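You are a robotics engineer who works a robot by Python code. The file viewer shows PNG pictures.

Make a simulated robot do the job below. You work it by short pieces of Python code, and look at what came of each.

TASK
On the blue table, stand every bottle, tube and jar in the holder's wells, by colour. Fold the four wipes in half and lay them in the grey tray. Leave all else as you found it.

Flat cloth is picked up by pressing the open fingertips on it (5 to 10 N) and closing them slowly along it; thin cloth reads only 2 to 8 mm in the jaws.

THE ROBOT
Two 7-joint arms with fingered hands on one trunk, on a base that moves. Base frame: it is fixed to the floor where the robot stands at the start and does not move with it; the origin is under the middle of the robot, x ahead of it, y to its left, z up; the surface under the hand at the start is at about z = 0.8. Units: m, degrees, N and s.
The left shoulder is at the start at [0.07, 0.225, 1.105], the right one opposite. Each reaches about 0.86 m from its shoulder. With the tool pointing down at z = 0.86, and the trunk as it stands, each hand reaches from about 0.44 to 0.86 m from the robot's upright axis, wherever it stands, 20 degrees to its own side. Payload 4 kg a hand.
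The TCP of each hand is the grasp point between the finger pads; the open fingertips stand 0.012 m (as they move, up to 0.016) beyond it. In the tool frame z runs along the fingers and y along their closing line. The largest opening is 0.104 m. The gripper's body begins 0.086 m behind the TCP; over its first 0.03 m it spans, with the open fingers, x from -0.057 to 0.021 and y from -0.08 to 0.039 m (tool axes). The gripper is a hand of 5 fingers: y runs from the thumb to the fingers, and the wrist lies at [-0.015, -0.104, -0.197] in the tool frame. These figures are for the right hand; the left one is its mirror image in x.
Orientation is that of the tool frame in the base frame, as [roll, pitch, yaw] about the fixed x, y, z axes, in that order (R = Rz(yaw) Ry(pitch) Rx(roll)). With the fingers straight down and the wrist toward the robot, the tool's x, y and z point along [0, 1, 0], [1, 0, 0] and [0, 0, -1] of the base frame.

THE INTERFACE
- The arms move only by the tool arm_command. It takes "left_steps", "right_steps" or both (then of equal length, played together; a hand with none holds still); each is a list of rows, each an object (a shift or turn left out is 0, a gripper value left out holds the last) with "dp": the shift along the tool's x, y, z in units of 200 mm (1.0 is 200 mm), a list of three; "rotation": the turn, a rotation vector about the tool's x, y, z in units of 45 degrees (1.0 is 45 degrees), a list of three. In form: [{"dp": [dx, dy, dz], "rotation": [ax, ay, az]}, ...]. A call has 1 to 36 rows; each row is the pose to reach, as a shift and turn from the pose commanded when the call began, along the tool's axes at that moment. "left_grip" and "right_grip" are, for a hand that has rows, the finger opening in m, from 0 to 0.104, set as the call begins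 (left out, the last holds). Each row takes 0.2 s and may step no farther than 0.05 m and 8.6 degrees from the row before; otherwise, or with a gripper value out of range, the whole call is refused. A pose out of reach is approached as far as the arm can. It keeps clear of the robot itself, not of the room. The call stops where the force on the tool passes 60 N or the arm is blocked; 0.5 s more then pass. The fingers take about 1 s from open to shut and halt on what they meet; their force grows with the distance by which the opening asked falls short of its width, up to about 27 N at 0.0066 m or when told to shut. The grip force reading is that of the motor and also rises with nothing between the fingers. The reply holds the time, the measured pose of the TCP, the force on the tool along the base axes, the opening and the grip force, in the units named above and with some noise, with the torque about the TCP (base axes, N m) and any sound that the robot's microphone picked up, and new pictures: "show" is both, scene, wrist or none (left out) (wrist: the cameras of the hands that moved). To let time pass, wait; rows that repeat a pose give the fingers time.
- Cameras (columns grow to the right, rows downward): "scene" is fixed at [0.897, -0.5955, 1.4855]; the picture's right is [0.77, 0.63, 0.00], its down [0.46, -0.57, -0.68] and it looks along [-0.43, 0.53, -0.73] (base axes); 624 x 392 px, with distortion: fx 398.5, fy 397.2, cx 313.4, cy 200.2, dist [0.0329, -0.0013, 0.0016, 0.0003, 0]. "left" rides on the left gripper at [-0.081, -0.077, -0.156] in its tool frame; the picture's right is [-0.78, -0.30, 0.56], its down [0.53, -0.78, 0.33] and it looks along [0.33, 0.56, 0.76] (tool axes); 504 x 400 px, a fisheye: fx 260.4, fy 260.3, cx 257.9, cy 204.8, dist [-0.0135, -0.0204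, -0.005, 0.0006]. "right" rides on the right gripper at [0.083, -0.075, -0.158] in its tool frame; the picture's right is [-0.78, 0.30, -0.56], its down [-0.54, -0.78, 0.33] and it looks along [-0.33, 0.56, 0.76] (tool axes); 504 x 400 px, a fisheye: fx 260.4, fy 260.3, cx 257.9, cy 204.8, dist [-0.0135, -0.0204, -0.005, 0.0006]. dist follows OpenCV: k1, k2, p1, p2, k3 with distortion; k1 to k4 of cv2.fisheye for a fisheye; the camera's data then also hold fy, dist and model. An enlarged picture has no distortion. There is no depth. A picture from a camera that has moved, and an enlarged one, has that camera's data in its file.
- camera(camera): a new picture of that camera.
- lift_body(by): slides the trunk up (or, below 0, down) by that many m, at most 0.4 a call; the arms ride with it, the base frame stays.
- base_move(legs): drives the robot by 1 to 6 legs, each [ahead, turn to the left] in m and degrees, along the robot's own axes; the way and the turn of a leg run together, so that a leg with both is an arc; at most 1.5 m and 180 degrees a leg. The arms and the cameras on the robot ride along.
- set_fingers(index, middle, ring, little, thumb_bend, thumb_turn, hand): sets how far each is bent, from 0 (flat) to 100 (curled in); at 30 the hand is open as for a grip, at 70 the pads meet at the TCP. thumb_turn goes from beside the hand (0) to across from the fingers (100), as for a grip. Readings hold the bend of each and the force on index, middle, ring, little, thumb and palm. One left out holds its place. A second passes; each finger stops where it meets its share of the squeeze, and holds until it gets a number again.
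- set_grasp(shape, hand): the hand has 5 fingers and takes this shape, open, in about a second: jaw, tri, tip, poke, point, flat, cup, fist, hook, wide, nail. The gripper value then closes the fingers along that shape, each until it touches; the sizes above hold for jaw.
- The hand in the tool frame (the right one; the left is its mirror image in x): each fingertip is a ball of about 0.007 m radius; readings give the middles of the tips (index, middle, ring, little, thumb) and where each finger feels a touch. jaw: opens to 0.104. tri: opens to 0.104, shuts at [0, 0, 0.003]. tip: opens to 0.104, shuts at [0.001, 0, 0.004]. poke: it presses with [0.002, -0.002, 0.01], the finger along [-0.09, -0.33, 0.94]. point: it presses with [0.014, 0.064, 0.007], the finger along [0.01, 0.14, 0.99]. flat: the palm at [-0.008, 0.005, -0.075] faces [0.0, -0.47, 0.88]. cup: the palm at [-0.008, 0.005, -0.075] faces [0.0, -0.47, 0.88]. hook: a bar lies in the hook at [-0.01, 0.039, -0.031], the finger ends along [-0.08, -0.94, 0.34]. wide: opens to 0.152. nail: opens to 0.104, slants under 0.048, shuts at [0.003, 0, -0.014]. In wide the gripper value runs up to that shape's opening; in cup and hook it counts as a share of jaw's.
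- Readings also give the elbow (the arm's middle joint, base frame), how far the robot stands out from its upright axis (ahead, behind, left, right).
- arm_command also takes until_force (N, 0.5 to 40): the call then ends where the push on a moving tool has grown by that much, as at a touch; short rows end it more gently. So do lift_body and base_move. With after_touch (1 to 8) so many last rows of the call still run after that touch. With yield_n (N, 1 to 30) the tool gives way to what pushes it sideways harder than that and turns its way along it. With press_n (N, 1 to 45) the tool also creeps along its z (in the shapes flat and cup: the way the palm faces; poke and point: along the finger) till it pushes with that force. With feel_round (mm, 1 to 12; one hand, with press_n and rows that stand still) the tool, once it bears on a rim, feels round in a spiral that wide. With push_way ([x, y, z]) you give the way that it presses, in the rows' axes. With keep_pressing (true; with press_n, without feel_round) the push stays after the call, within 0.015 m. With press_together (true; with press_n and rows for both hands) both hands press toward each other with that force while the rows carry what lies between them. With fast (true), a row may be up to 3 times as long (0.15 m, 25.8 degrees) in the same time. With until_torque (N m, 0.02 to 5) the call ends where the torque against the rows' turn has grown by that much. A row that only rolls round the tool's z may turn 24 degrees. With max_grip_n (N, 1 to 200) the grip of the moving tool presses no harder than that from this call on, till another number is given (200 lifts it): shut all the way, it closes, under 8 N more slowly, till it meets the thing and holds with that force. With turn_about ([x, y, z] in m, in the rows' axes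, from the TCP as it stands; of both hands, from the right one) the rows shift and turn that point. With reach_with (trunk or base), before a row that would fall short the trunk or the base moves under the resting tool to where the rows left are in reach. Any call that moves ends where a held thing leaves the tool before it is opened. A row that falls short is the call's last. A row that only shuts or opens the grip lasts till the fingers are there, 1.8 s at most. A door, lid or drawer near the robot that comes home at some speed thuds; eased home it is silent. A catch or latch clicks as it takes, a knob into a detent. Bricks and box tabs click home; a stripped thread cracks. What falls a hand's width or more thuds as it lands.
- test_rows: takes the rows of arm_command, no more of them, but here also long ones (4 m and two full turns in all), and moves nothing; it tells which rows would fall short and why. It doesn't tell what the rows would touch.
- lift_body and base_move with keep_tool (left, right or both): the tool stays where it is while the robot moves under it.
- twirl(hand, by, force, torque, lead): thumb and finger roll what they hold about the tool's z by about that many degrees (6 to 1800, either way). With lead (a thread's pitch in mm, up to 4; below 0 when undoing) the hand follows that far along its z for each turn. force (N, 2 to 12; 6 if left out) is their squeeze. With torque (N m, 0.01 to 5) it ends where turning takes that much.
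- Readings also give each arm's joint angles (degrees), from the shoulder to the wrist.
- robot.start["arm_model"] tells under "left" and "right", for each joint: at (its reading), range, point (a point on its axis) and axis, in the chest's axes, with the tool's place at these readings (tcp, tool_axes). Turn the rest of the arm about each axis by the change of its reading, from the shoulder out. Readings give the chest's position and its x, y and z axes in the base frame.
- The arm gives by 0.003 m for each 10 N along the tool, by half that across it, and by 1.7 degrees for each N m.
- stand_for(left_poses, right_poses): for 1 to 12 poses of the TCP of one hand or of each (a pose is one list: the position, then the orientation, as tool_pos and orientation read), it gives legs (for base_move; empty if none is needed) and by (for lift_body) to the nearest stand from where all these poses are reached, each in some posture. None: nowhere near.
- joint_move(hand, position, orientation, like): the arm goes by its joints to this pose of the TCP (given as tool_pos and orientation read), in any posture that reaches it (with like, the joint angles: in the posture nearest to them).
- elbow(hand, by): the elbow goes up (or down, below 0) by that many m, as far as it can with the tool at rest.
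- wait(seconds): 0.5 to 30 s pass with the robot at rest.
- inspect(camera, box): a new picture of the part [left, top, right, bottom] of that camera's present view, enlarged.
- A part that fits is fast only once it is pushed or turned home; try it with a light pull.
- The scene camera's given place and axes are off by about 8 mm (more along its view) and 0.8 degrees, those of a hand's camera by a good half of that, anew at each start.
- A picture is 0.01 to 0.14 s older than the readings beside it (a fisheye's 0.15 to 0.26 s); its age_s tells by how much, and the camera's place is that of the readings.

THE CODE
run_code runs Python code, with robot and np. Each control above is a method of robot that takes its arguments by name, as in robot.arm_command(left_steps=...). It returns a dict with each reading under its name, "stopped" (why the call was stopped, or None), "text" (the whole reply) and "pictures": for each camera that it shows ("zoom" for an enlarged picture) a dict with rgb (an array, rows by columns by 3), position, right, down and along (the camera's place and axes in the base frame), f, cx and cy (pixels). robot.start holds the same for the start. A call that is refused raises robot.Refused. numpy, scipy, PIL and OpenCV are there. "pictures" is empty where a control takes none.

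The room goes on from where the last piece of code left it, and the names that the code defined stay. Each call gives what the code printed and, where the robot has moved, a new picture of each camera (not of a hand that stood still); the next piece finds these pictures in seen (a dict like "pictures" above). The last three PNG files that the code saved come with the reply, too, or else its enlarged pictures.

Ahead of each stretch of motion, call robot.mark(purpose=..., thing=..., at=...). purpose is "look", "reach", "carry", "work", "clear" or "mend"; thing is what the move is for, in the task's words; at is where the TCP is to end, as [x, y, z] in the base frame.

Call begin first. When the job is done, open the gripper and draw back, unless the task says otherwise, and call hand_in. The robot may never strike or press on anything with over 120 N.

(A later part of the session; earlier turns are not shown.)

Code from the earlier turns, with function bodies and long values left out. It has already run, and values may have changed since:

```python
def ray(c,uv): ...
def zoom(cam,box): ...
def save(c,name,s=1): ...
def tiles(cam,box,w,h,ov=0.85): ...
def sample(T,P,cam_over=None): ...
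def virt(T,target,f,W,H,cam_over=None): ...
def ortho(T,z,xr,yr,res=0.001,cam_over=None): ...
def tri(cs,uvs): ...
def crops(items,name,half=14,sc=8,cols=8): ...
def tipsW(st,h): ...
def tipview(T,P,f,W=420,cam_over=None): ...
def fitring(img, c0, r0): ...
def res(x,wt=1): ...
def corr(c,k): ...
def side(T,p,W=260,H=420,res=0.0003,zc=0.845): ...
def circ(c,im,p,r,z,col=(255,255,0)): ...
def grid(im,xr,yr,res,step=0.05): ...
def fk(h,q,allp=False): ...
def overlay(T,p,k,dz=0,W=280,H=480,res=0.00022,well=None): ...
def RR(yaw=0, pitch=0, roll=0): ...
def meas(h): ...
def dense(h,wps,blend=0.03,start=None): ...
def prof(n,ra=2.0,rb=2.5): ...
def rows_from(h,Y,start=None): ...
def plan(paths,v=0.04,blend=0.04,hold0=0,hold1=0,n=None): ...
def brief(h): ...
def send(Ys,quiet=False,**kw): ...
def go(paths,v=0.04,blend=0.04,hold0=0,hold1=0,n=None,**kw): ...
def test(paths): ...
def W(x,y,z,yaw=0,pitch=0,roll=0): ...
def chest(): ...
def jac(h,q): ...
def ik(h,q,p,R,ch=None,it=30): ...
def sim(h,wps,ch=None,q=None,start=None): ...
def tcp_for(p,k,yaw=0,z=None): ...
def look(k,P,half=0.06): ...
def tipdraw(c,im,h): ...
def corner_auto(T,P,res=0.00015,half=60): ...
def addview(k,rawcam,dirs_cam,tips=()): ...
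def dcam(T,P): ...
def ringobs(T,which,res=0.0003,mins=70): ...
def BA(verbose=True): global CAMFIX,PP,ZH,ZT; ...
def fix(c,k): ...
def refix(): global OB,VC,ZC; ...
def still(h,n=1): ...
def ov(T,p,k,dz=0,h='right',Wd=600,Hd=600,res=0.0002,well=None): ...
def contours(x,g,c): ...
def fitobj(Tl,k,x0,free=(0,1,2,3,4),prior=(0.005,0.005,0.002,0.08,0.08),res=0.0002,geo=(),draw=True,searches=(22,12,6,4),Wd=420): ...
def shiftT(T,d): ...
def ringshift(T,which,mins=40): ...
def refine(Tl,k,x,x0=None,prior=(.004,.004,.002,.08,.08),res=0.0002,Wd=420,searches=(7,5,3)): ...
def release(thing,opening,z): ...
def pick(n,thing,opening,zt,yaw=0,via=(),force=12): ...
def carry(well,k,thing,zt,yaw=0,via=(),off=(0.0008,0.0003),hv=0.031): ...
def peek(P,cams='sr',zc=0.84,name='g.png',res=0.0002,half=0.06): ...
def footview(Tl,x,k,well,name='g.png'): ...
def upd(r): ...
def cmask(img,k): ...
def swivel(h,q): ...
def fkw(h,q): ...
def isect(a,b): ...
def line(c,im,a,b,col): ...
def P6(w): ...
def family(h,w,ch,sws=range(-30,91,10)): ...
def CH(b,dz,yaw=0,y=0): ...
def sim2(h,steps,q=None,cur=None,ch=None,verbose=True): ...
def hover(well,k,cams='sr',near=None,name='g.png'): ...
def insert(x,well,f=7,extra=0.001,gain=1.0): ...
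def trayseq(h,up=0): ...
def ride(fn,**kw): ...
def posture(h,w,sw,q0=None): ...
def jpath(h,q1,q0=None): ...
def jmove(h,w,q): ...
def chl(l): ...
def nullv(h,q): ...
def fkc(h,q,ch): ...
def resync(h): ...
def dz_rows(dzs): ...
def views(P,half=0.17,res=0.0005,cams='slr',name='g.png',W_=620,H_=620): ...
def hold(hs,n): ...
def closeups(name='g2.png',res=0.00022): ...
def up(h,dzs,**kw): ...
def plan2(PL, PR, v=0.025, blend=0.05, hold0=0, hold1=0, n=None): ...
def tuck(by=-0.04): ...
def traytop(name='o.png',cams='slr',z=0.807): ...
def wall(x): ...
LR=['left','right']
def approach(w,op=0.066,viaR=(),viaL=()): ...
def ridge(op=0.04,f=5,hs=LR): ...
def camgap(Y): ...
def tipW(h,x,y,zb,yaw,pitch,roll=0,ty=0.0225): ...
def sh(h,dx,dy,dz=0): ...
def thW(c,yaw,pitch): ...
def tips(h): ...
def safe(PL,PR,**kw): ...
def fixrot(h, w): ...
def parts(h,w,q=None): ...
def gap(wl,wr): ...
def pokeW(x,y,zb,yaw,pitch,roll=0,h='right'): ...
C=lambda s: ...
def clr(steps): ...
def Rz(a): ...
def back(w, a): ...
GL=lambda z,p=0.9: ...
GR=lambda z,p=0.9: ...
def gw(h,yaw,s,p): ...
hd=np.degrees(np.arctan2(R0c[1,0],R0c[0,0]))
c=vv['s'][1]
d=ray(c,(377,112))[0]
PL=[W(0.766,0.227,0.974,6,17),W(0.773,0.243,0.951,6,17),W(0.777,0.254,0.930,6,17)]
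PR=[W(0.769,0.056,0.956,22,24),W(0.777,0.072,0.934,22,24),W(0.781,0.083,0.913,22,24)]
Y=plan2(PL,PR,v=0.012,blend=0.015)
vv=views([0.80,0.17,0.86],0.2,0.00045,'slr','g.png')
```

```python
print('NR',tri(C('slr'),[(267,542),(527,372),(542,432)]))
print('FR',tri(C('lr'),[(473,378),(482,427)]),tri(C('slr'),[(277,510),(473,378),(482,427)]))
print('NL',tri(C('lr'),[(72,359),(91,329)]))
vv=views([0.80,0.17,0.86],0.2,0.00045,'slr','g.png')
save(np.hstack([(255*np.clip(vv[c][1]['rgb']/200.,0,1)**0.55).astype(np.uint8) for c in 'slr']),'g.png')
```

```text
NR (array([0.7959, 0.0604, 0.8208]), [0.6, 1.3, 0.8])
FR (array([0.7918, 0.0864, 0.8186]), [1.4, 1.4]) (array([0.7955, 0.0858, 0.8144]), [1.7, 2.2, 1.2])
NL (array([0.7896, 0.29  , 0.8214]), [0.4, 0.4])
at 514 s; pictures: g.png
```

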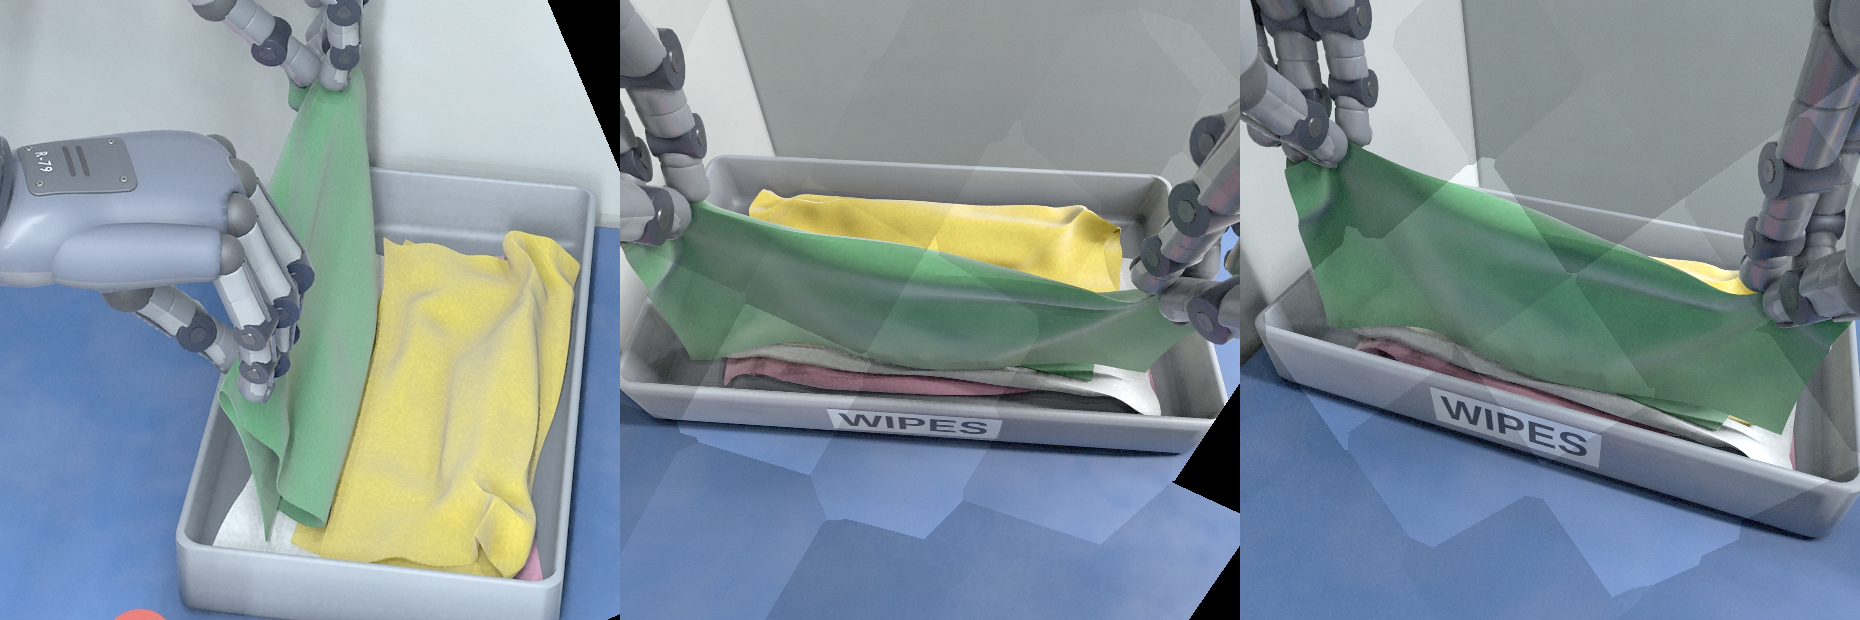

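```python
vv=views([0.80,0.30,0.85],0.08,0.0002,'slr','g.png')
save(np.hstack([(255*np.clip(vv[c][1]['rgb']/200.,0,1)**0.55).astype(np.uint8) for c in 'slr']),'g.png')
def proj(c,P):
    d=np.array(P)-c['position']; z=d@c['along']; return (round(c['cx']+c['f']*(d@c['right'])/z),round(c['cy']+c['f']*(d@c['down'])/z))
for P in ([0.81,0.314,0.83],[0.81,0.308,0.839],[0.81,0.30,0.82],[0.82,0.32,0.84]): print(P,[proj(vv[c][1],P) for c in 'slr'])
```

```text
[0.81, 0.314, 0.83] [(367, 354), (299, 314), (299, 342)]
[0.81, 0.308, 0.839] [(364, 335), (318, 301), (318, 319)]
[0.81, 0.3, 0.82] [(359, 434), (343, 379), (344, 408)]
[0.82, 0.32, 0.84] [(419, 301), (314, 246), (314, 275)]
at 514 s; pictures: g.png
```

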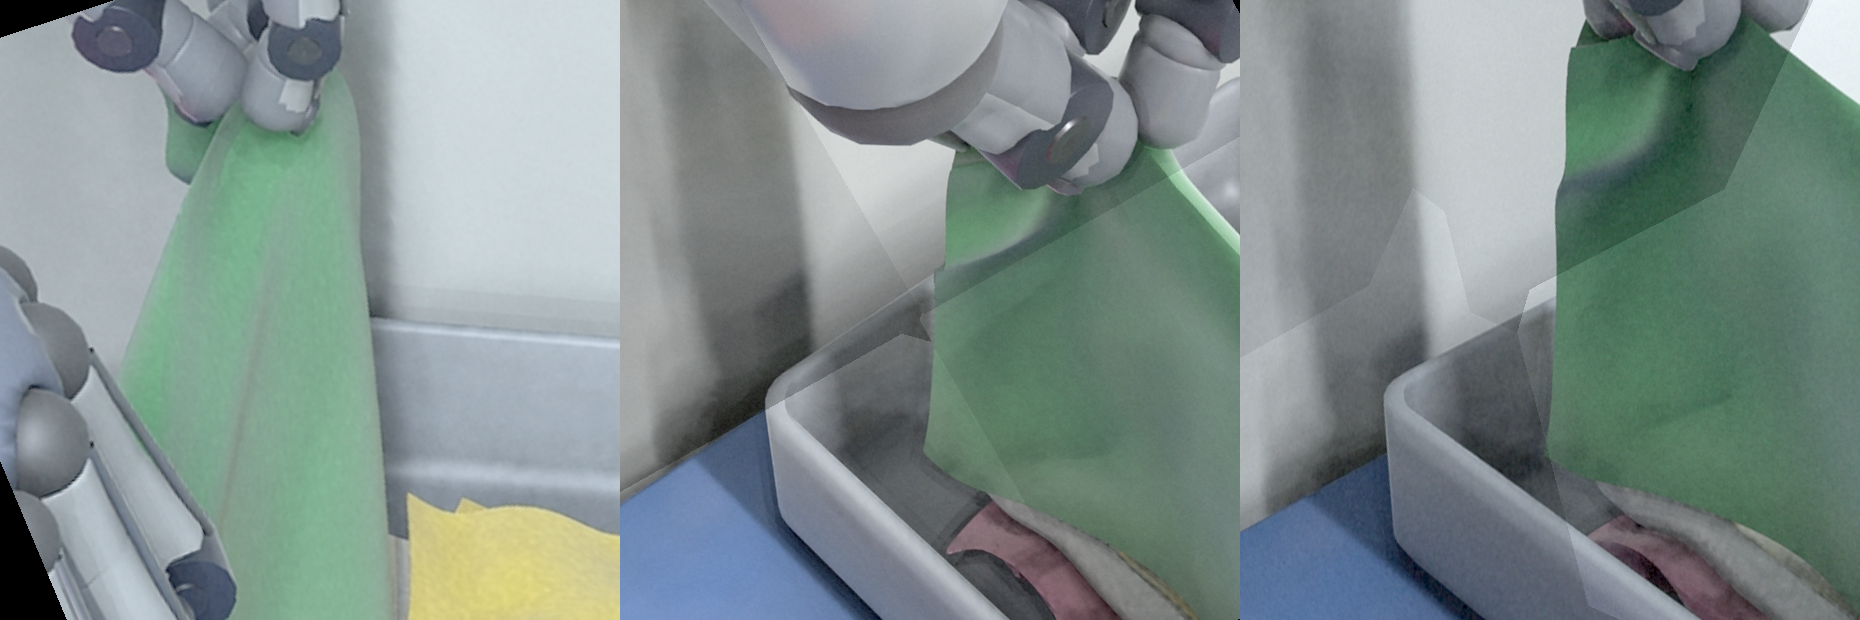

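```python
PL=[W(0.781,0.260,0.922,6,17),W(0.797,0.260,0.903,6,17),W(0.828,0.260,0.880,6,17),W(0.868,0.260,0.860,6,17)]
PR=[W(0.784,0.089,0.906,22,24),W(0.798,0.089,0.890,22,24),W(0.824,0.089,0.871,22,24),W(0.856,0.089,0.855,22,24)]
Y=plan2(PL,PR,v=0.012,blend=0.015); print(camgap(Y))
r=send(Y)
vv=views([0.83,0.17,0.84],0.2,0.00045,'slr','g.png')
save(np.hstack([(255*np.clip(vv[c][1]['rgb']/220.,0,1)**0.65).astype(np.uint8) for c in 'slr']),'g.png')
```

```text
[0.071 0.071 0.071 0.071 0.072 0.072 0.073 0.074 0.075 0.076 0.077 0.077 0.078]
left p [0.8685 0.26   0.8598] err mm [ 0.5 -0.  -0.2] rot err [ 0.   0.  -0.1] F [-0.2, -1.5, 1.2] open 0.0069 gf 25.5 ff [0.1, 0.0, 0.1, 0.0, 0.0, 0.0] elbow [0.413, 0.255, 0.927]
right p [0.856  0.089  0.8551] err mm [0.  0.  0.1] rot err [0.02 0.22 0.2 ] F [-0.9, 1.4, 0.6] open 0.0 gf 13.7 ff [0.1, 0.1, 0.0, 0.0, 0.0, 0.1] elbow [0.542, -0.2539, 1.047]
  >> ["left joints allow a turn about the tool's z of: [110.0, -130.0]", "right joints allow a turn about the tool's z of: [50.0, -40.0]"]
s 'int' object is not subscriptable
l 'int' object is not subscriptable
r 'int' object is not subscriptable
Traceback (most recent call last):
  File "code214", line 5, in <module>
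    vv=views([0.83,0.17,0.84],0.2,0.00045,'slr','g.png')
  File "code58", line 10, in views
    save(np.hstack(ims),name); return out
         ~~~~~~~~~^^^^^
ValueError: need at least one array to concatenate
at 518 s; pictures: scene, right, left
```

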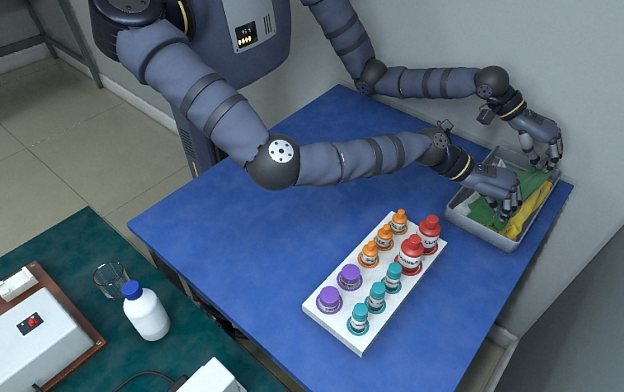

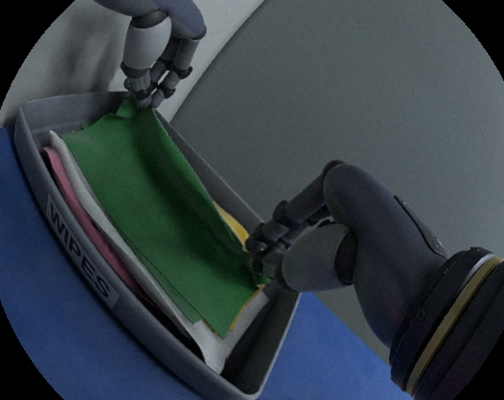

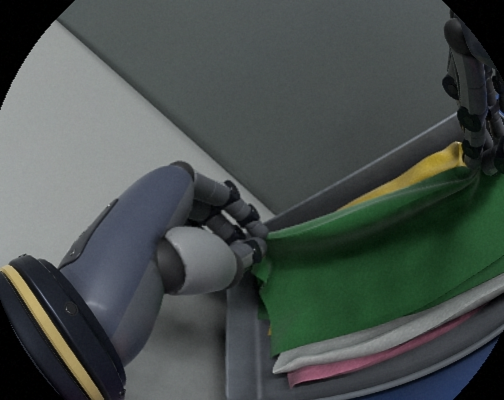

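```python
import linecache,re
src=''.join(linecache.cache['code2'][2]); exec(re.search(r'^def proj\(.*?(?=^\S)',src+'\nX',re.S|re.M).group(0))
vv=views([0.83,0.17,0.84],0.2,0.00045,'slr','g.png')
save(np.hstack([(255*np.clip(vv[c][1]['rgb']/220.,0,1)**0.65).astype(np.uint8) for c in 'slr']),'g.png')
```

```text
at 518 s; pictures: g.png
```

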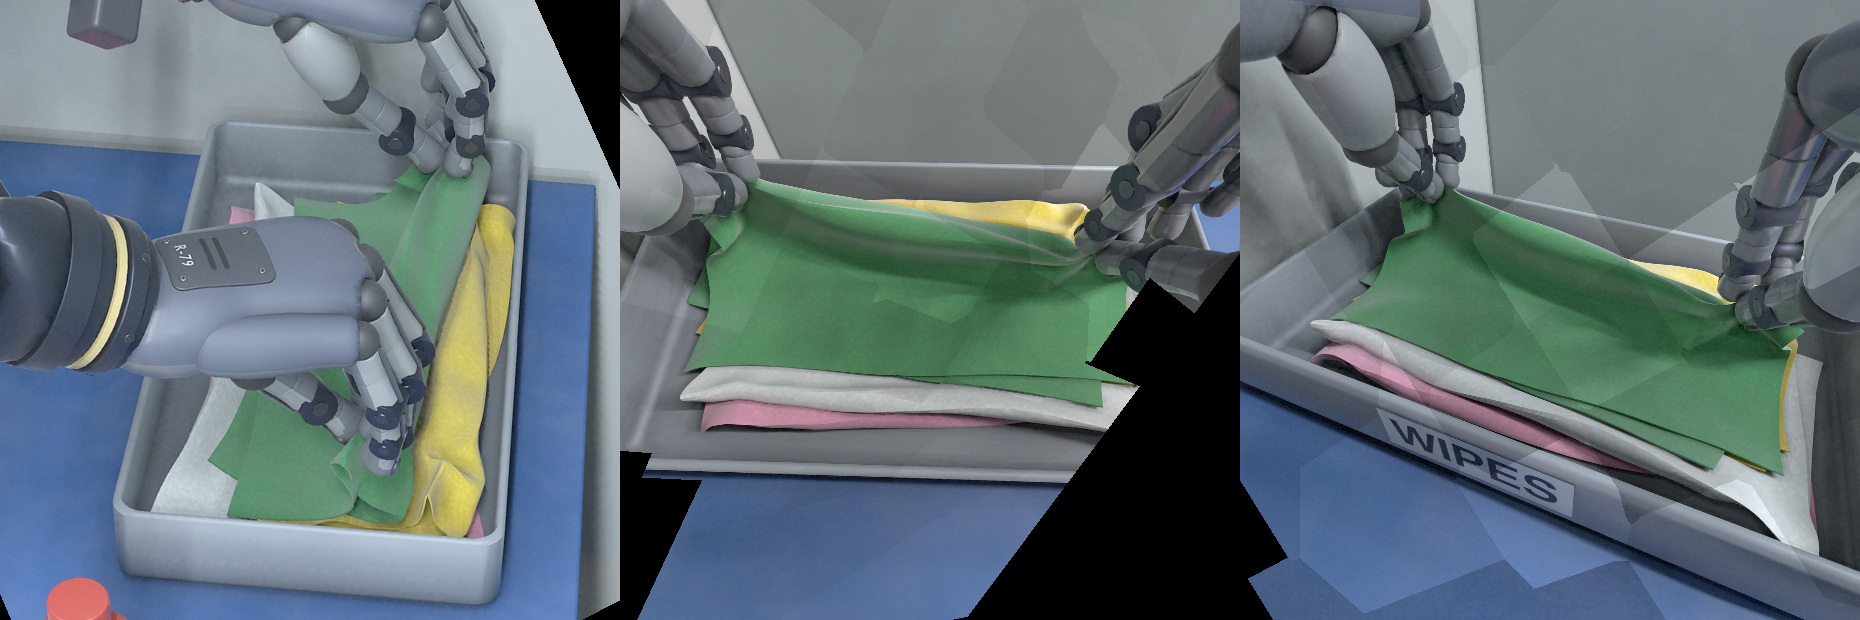

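```python
print('FR',tri(C('slr'),[(208,461),(482,407),(472,470)]))
print('NR',tri(C('sr'),[(229,515),(543,474)]))
print('NL',tri(C('lr'),[(66,367),(102,319)]))
print('FL',tri(C('lr'),[(67,304),(120,281)]))
print(tips('left'),tips('right'))
```

```text
FR (array([0.7927, 0.0904, 0.818 ]), [1.0, 0.6, 0.5])
NR (array([0.8051, 0.0641, 0.8125]), [1.0, 1.0])
NL (array([0.8127, 0.2903, 0.8085]), [3.7, 3.7])
FL (array([0.8498, 0.3076, 0.8027]), [1.1, 1.1])
[[0.8899, 0.256, 0.8625], [0.8775, 0.272, 0.8593], [0.8769, 0.2605, 0.8622]] [[0.8607, 0.0972, 0.8527], [0.8645, 0.0813, 0.8535], [0.8519, 0.0874, 0.8499]]
at 518 s; pictures: none, as the robot has not moved
```

```python
robot.mark(purpose='mend',thing='green wipe',at=[0.772,0.178,0.955])
PL=[W(0.832,0.261,0.895,6,14),W(0.792,0.263,0.929,6,11),W(0.769,0.264,0.944,6,9)]
PR=[W(0.822,0.090,0.888,22,24),W(0.792,0.092,0.936,22,24),W(0.777,0.093,0.964,22,24)]
Y=plan2(PL,PR,v=0.016,blend=0.03); print(camgap(Y)); sim2('left',PL)
r=send(Y)
vv=views([0.80,0.17,0.87],0.2,0.00045,'slr','g.png')
vv=views([0.80,0.17,0.87],0.2,0.00045,'slr','g.png')
save(np.hstack([(255*np.clip(vv[c][1]['rgb']/220.,0,1)**0.6).astype(np.uint8) for c in 'slr']),'g.png')
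```

```text
[0.078 0.08  0.081 0.083 0.083 0.082 0.081 0.079 0.078 0.077 0.076]
[0.832 0.261 0.895] q [ 25  15  -1  95  10 -69   8] sw 15 e 0.000 elb [0.4  0.27 0.92] wall 0.041 tab 0.076 chest 0.080 lim 38
[0.792 0.263 0.929] q [ 24  17   1 105  12 -81   8] sw 16 e 0.000 elb [0.4  0.28 0.92] wall 0.031 tab 0.076 chest 0.084 lim 34
[0.769 0.264 0.944] q [ 24  18   2 109  13 -87   9] sw 16 e 0.000 elb [0.39 0.28 0.93] wall 0.025 tab 0.077 chest 0.088 lim 28
left p [0.7695 0.2638 0.9442] err mm [ 0.5 -0.2  0.2] rot err [-0.08 -0.21  0.1 ] F [1.2, -0.6, 0.3] open 0.0069 gf 24.9 ff [0.1, 0.0, 0.1, 0.0, 0.1, 0.0] elbow [0.394, 0.282, 0.925]
right p [0.7774 0.093  0.9634] err mm [ 0.4  0.  -0.6] rot err [0.06 0.13 0.1 ] F [0.8, 0.7, -0.2] open 0.0 gf 13.0 ff [0.0, 0.0, 0.0, 0.1, 0.1, 0.1] elbow [0.556, -0.29, 1.078]
  >> ["left joints allow a turn about the tool's z of: [200.0, -120.0]", "right joints allow a turn about the tool's z of: [70.0, -50.0]"]
at 528 s; pictures: scene, right, left, g.png
```

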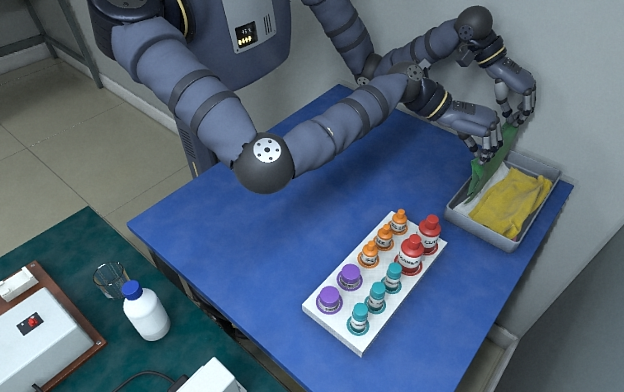

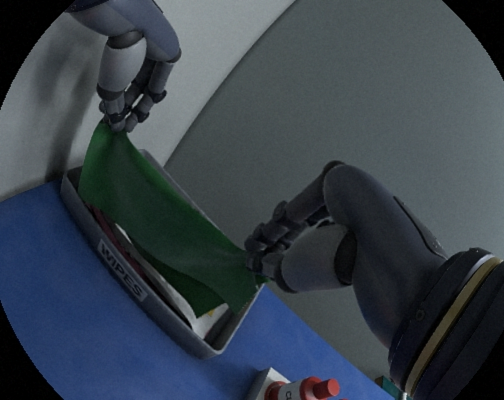

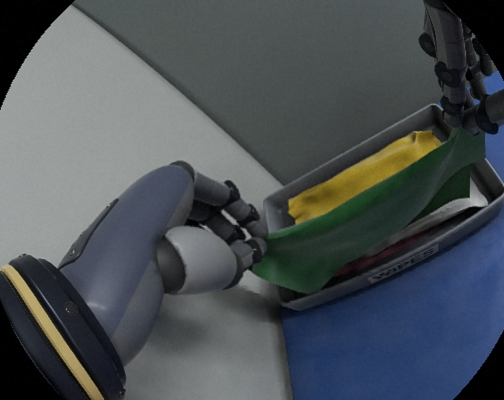

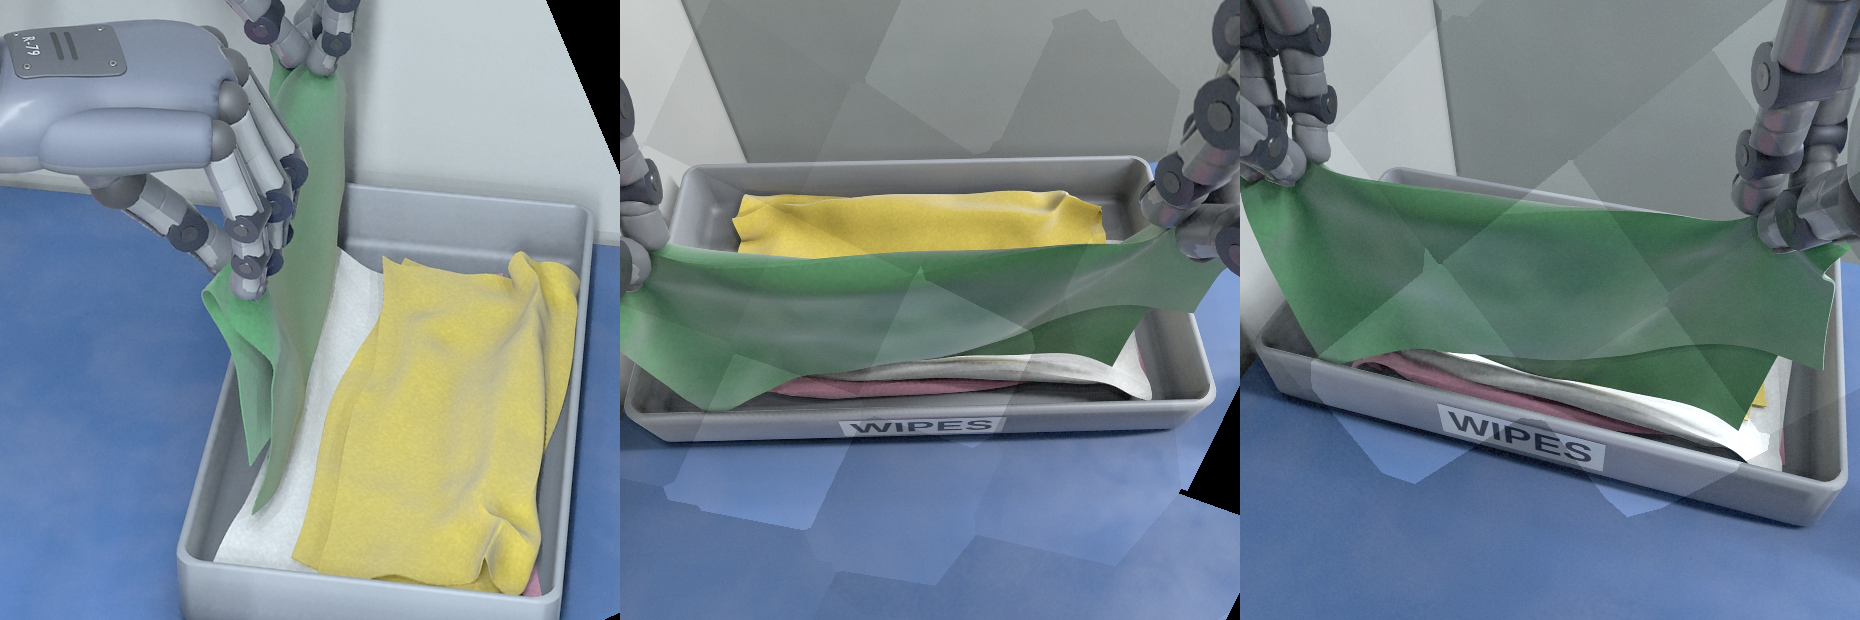

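```python
print('FR',tri(C('slr'),[(254,515),(493,367),(498,431)]))
print('NR',tri(C('slr'),[(249,466),(574,314),(583,370)]))
print('NL',tri(C('lr'),[(95,409),(85,362)]))
v2=views([0.785,0.28,0.84],0.08,0.0002,'slr','g.png')
save(np.hstack([(255*np.clip(v2[c][1]['rgb']/200.,0,1)**0.55).astype(np.uint8) for c in 'slr']),'g.png')
```

```text
FR (array([0.787 , 0.0774, 0.8281]), [1.4, 1.0, 0.6])
NR (array([0.79  , 0.0554, 0.8775]), [0.6, 0.9, 0.8])
NL (array([0.7687, 0.2738, 0.8365]), [1.0, 1.0])
at 533 s; pictures: g.png
```

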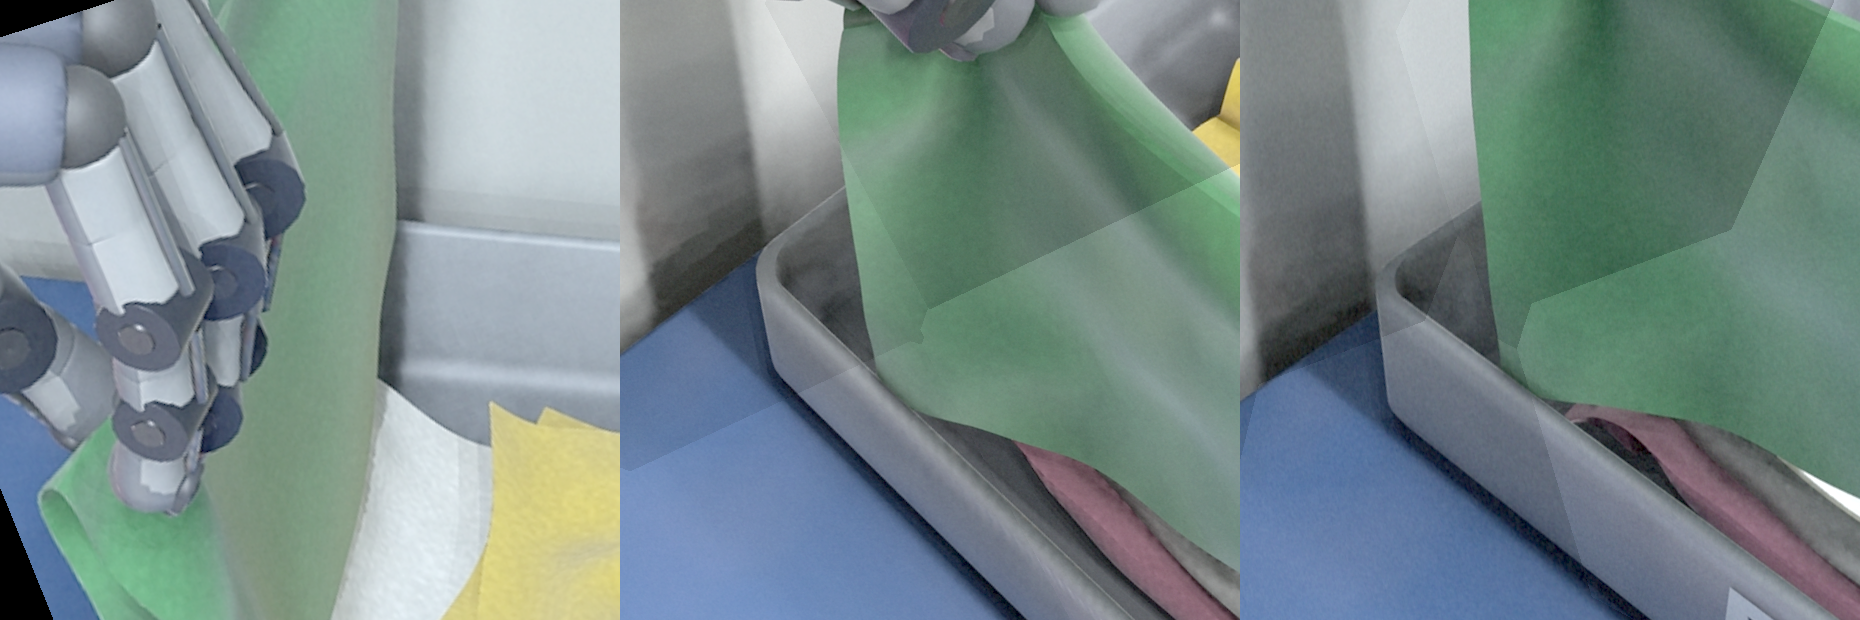

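```python
robot.mark(purpose='carry',thing='green wipe',at=[0.877,0.174,0.848])
PL=[W(0.772,0.257,0.939,6,9),W(0.781,0.257,0.916,6,10),W(0.788,0.257,0.896,6,11),W(0.804,0.258,0.879,6,13),W(0.826,0.259,0.866,6,15)]
PR=[W(0.779,0.086,0.958,22,24),W(0.785,0.086,0.930,22,24),W(0.789,0.086,0.905,22,24),W(0.812,0.087,0.880,22,24),W(0.842,0.088,0.862,22,24)]
Y=plan2(PL,PR,v=0.012,blend=0.015); print(camgap(Y))
r=send(Y)
vv=views([0.82,0.17,0.84],0.2,0.00045,'slr','g.png')
save(np.hstack([(255*np.clip(vv[c][1]['rgb']/220.,0,1)**0.6).astype(np.uint8) for c in 'slr']),'g.png')
```

```text
[0.077 0.077 0.078 0.078 0.078 0.079 0.078 0.075 0.073 0.071 0.068 0.066 0.065 0.064]
left p [0.8265 0.259  0.8658] err mm [ 0.5  0.  -0.2] rot err [ 0.11 -0.09 -0.1 ] F [2.0, -0.4, 0.7] open 0.0069 gf 25.0 ff [0.0, 0.1, 0.1, 0.0, 0.0, 0.0] elbow [0.385, 0.263, 0.915]
right p [0.8422 0.0881 0.8615] err mm [ 0.2  0.1 -0.5] rot err [0.02 0.22 0.2 ] F [0.7, 0.5, 0.3] open 0.0 gf 13.0 ff [0.0, 0.0, 0.1, 0.0, 0.0, 0.1] elbow [0.542, -0.264, 1.048]
  >> ["left joints allow a turn about the tool's z of: [150.0, -170.0]", "right joints allow a turn about the tool's z of: [50.0, -40.0]"]
at 541 s; pictures: scene, right, left, g.png
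```

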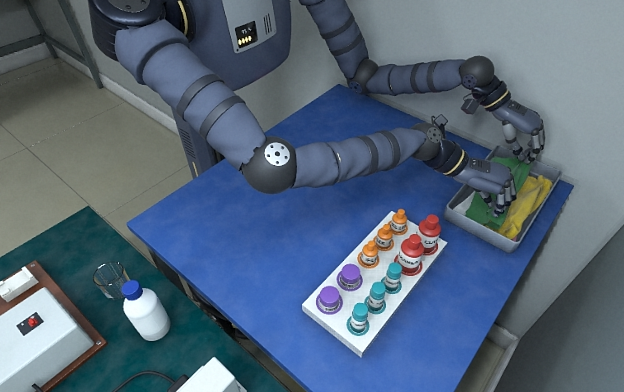

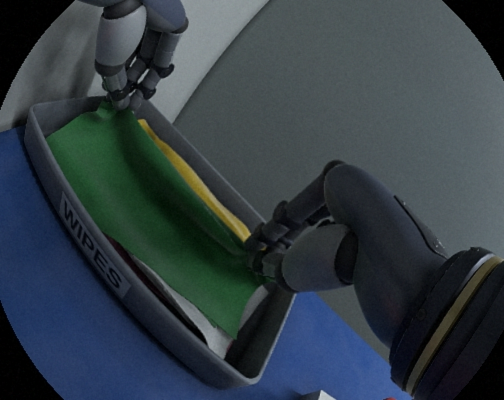

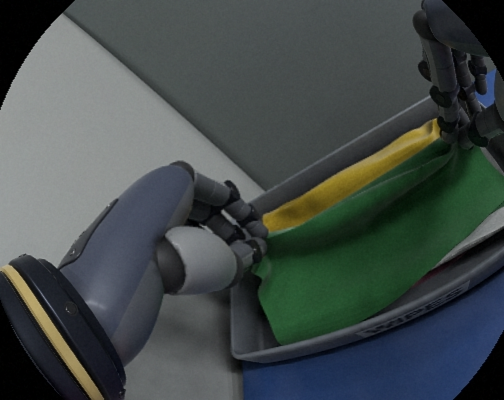

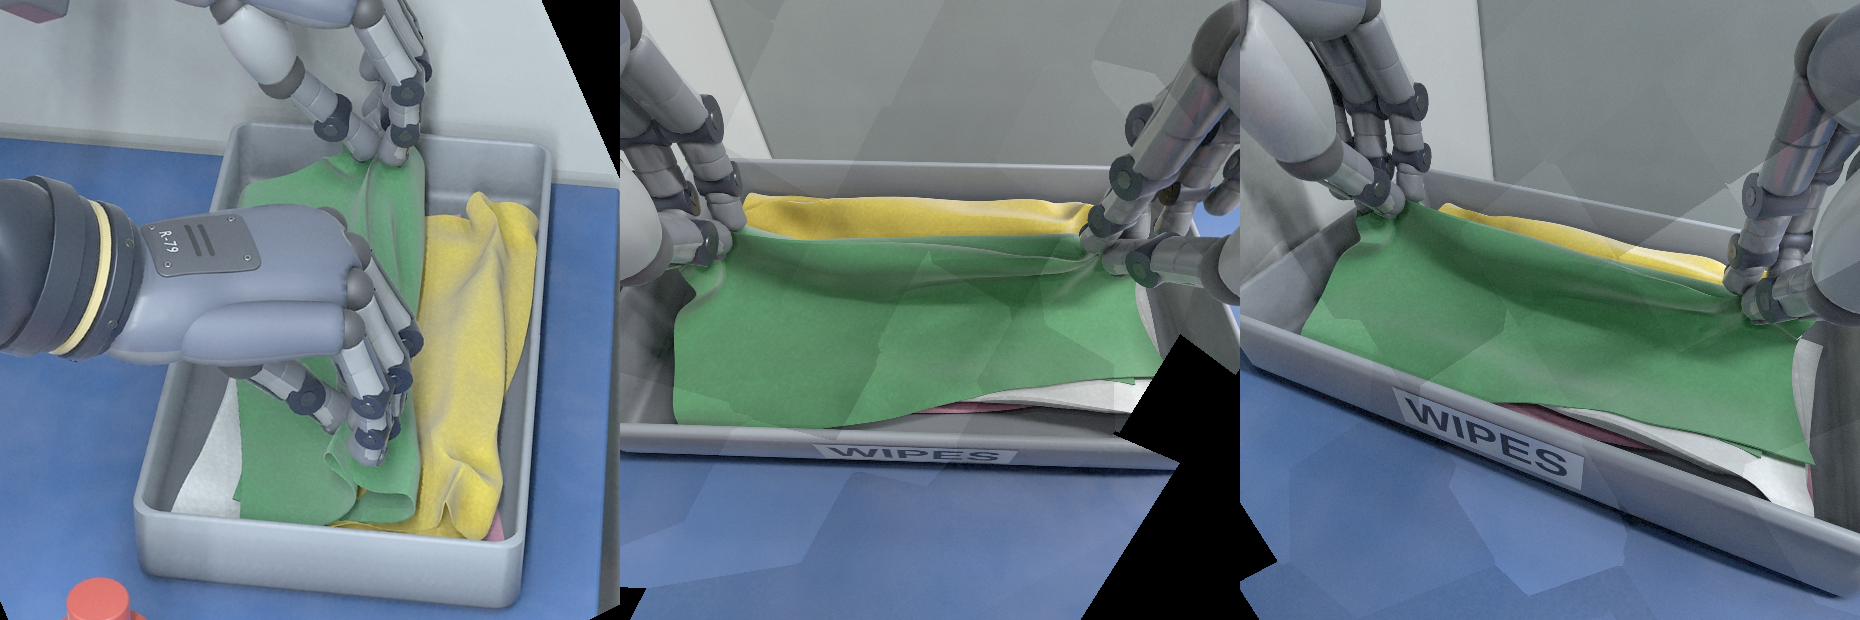

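```python
PL=[W(0.85,0.261,0.860,6,16),W(0.874,0.261,0.854,6,17)]
PR=[W(0.849,0.090,0.857,22,24),W(0.856,0.090,0.852,22,24)]
Y=plan2(PL,PR,v=0.009,blend=0.015); print(camgap(Y))
r=send(Y)
vv=views([0.83,0.17,0.84],0.2,0.00045,'slr','g.png')
save(np.hstack([(255*np.clip(vv[c][1]['rgb']/220.,0,1)**0.6).astype(np.uint8) for c in 'slr']),'g.png')
```

```text
[0.065 0.067 0.069 0.072 0.075 0.079 0.081 0.082]
left p [0.8739 0.261  0.8536] err mm [-0.1  0.  -0.4] rot err [-0.22  0.18 -0.2 ] F [0.3, -1.0, 1.3] open 0.0069 gf 24.6 ff [0.0, 0.1, 0.0, 0.0, 0.1, 0.0] elbow [0.417, 0.256, 0.93]
right p [0.8561 0.0902 0.8517] err mm [ 0.1  0.2 -0.3] rot err [0.02 0.22 0.2 ] F [0.6, 0.4, -1.0] open 0.0 gf 13.3 ff [0.1, 0.0, 0.1, 0.0, 0.0, 0.0] elbow [0.541, -0.251, 1.047]
  >> ["left joints allow a turn about the tool's z of: [100.0, -120.0]", "right joints allow a turn about the tool's z of: [40.0, -40.0]"]
at 548 s; pictures: scene, right, left, g.png
```

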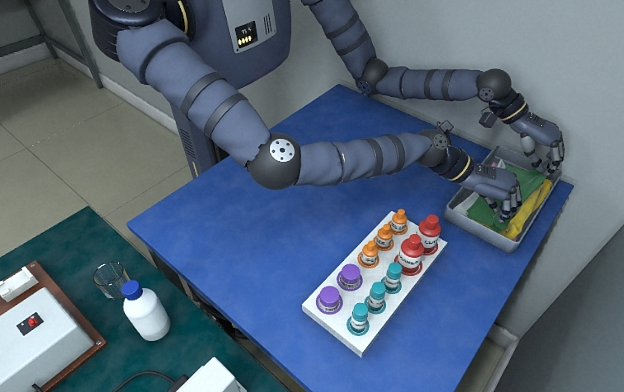

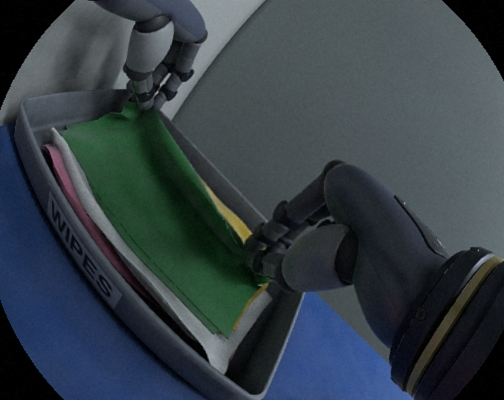

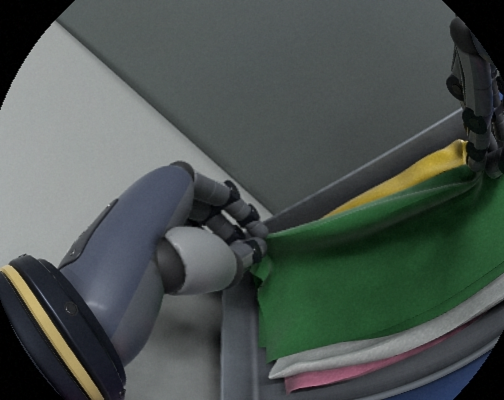

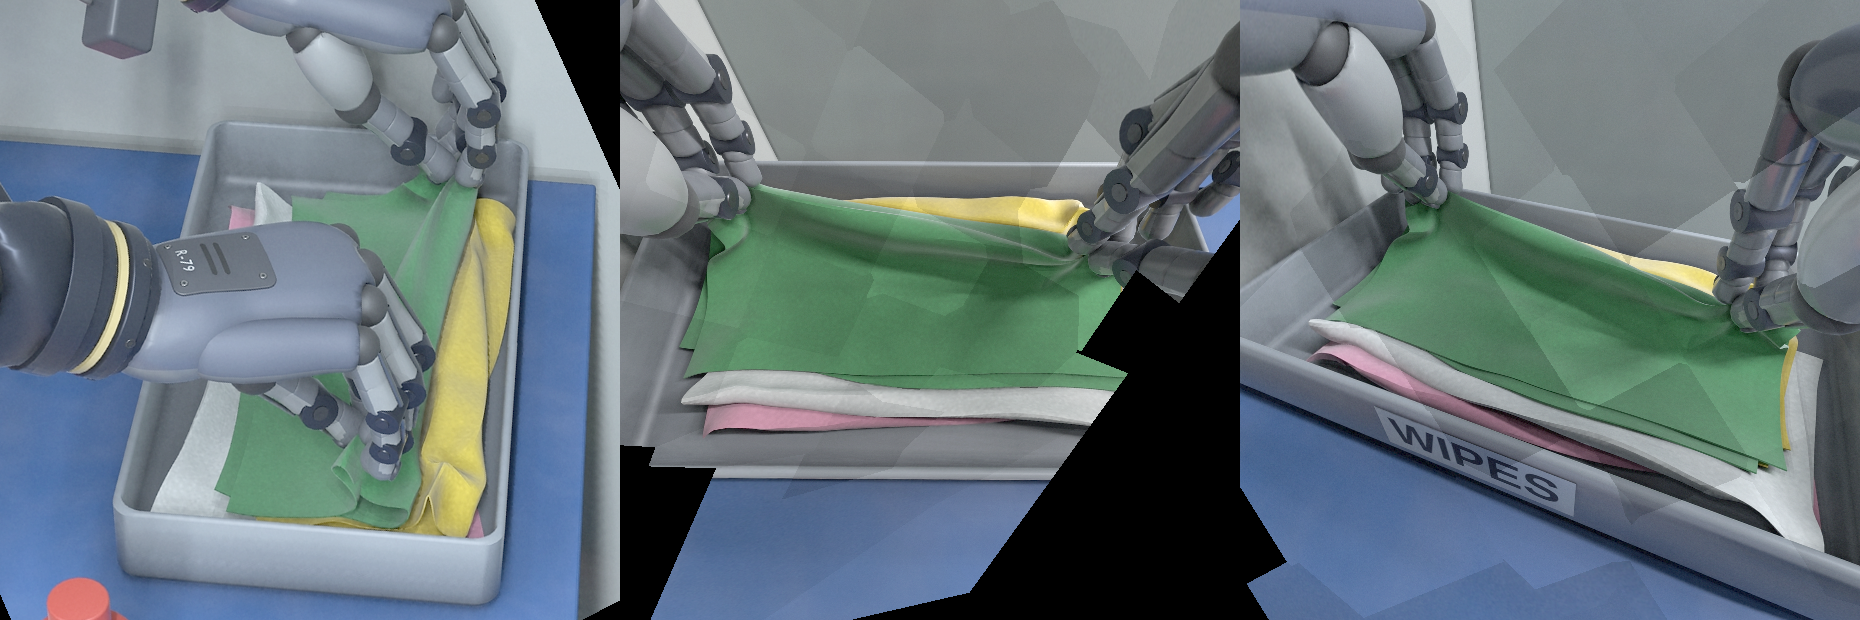

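```python
r=send(plan2([W(0.881,0.261,0.846,6,17)],[W(0.867,0.090,0.842,22,24)],v=0.007))
robot.mark(purpose='clear',thing='green wipe',at=[0.872,0.175,0.88])
PL=[W(0.882,0.261,0.850,6,17),W(0.880,0.260,0.882,6,17)]
PR=[W(0.868,0.090,0.846,22,24),W(0.866,0.090,0.880,22,24)]
r=send(plan2(PL,PR,v=0.012,blend=0.01,hold0=2),left_grip=0.02,right_grip=0.02)
vv=views([0.84,0.17,0.84],0.2,0.00045,'slr','g.png')
save(np.hstack([(255*np.clip(vv[c][1]['rgb']/220.,0,1)**0.6).astype(np.uint8) for c in 'slr']),'g.png')
```

```text
left p [0.8811 0.261  0.8457] err mm [ 0.1  0.  -0.3] rot err [-0.22  0.18 -0.2 ] F [0.3, -0.8, 1.3] open 0.0069 gf 24.9 ff [0.1, 0.0, 0.1, 0.0, 0.1, 0.0] elbow [0.421, 0.254, 0.932]
right p [0.8671 0.0899 0.8417] err mm [ 0.1 -0.1 -0.3] rot err [0.02 0.22 0.2 ] F [1.1, 1.5, -0.7] open 0.0 gf 13.2 ff [0.0, 0.0, 0.0, 0.1, 0.1, 0.1] elbow [0.54, -0.241, 1.046]
  >> ["left joints allow a turn about the tool's z of: [100.0, -120.0]", "right joints allow a turn about the tool's z of: [40.0, -30.0]"]
left p [0.8805 0.2601 0.8813] err mm [ 0.5  0.1 -0.7] rot err [-0.22  0.18 -0.2 ] F [1.0, -0.2, -0.3] open 0.0198 gf 0.0 ff [0.0, 0.1, 0.0, 0.1, 0.1, 0.0] elbow [0.429, 0.257, 0.938]
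right p [0.8668 0.09   0.8796] err mm [ 0.8  0.  -0.4] rot err [0.06 0.13 0.1 ] F [1.6, 0.0, 0.1] open 0.0201 gf 0.1 ff [0.1, 0.0, 0.0, 0.0, 0.0, 0.0] elbow [0.55, -0.252, 1.064]
  >> ["left joints allow a turn about the tool's z of: [100.0, -120.0]", "right joints allow a turn about the tool's z of: [50.0, -30.0]"]
at 552 s; pictures: scene, right, left, g.png
```

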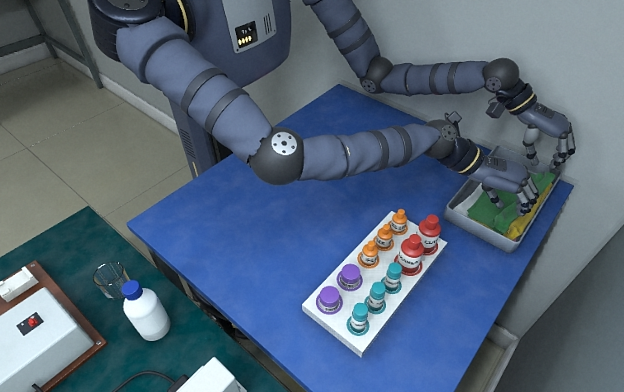

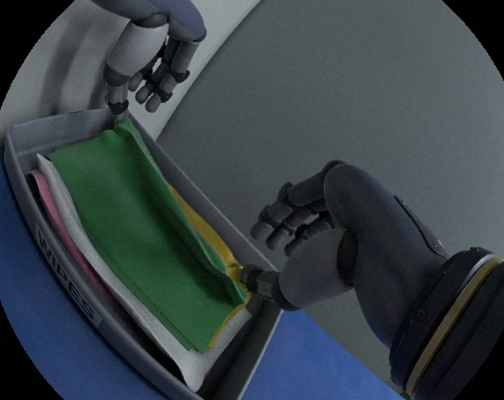

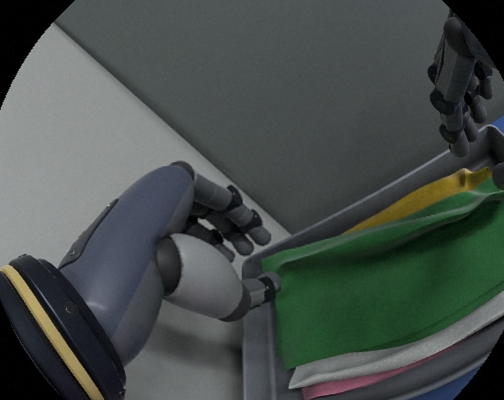

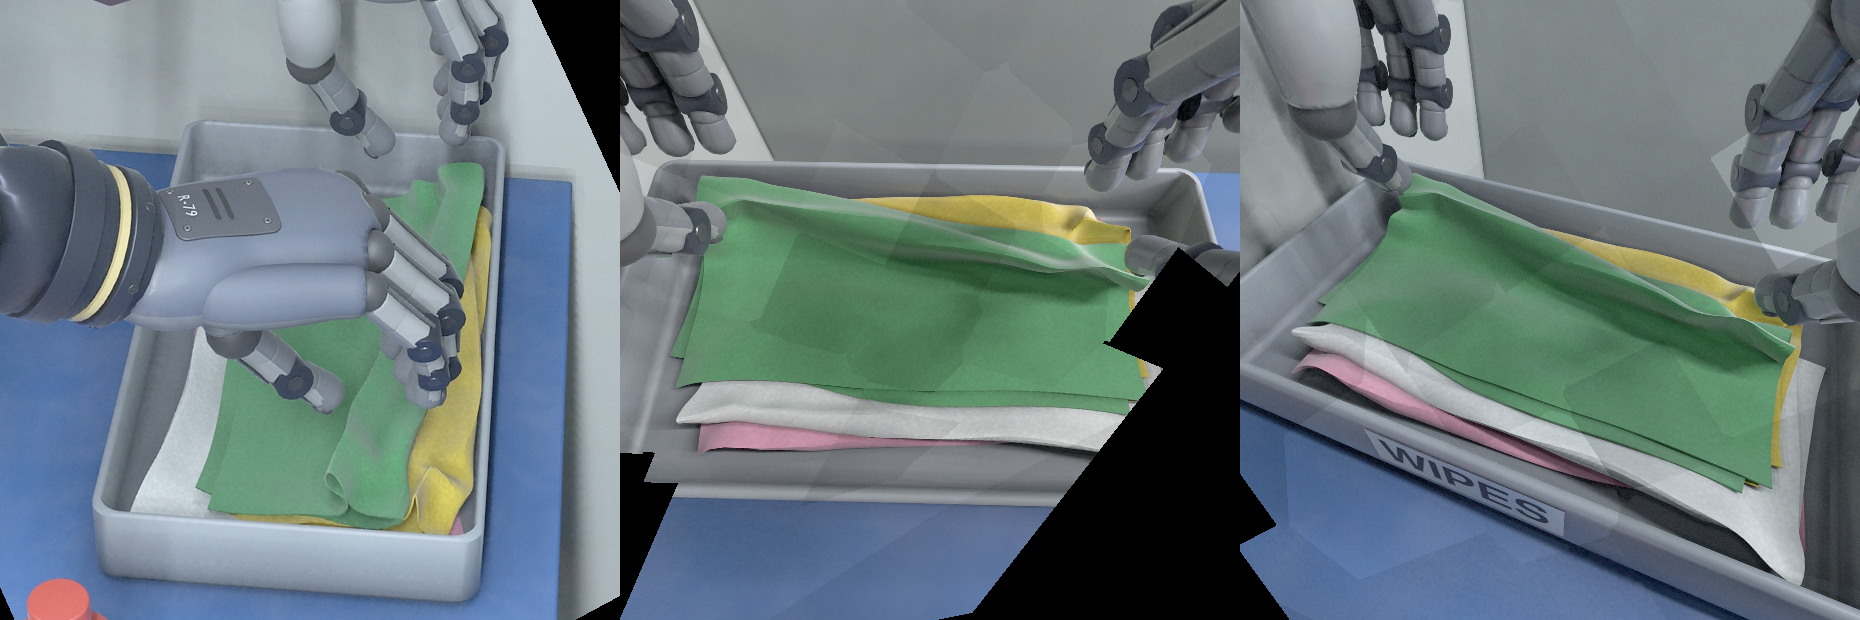

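```python
print('FR',tri(C('slr'),[(196,488),(508,414),(501,492)]))
print('NR',tri(C('sr'),[(209,511),(530,488)]))
print('NL',tri(C('lr'),[(58,386),(68,320)]))
print('FL',tri(C('lr'),[(52,356),(78,303)]))
print('lobe R',tri(C('sr'),[(325,482),(555,352)]))
print('loop R',tri(C('sr'),[(408,502),(550,332)]))
print('fold L',tri(C('sl'),[(482,165),(81,177)]),tri(C('sl'),[(440,165),(81,177)]))
v2=views([0.865,0.075,0.83],0.06,0.00018,'sr','g.png',W_=800,H_=700)
save(np.hstack([(255*np.clip(v2[c][1]['rgb']/220.,0,1)**0.6).astype(np.uint8) for c in 'sr']),'g.png')
```

```text
FR (array([0.7986, 0.0764, 0.8161]), [0.5, 1.1, 0.9])
NR (array([0.8059, 0.065 , 0.8144]), [0.2, 0.2])
NL (array([0.8096, 0.2909, 0.8154]), [0.1, 0.1])
FL (array([0.8266, 0.3028, 0.807 ]), [0.0, 0.0])
lobe R (array([0.8562, 0.0651, 0.837 ]), [1.5, 1.5])
loop R (array([0.8874, 0.065 , 0.8232]), [3.5, 3.5])
fold L (array([0.9145, 0.29  , 0.8379]), [0.2, 0.2]) (array([0.8962, 0.2735, 0.8541]), [5.0, 5.0])
at 552 s; pictures: g.png
```

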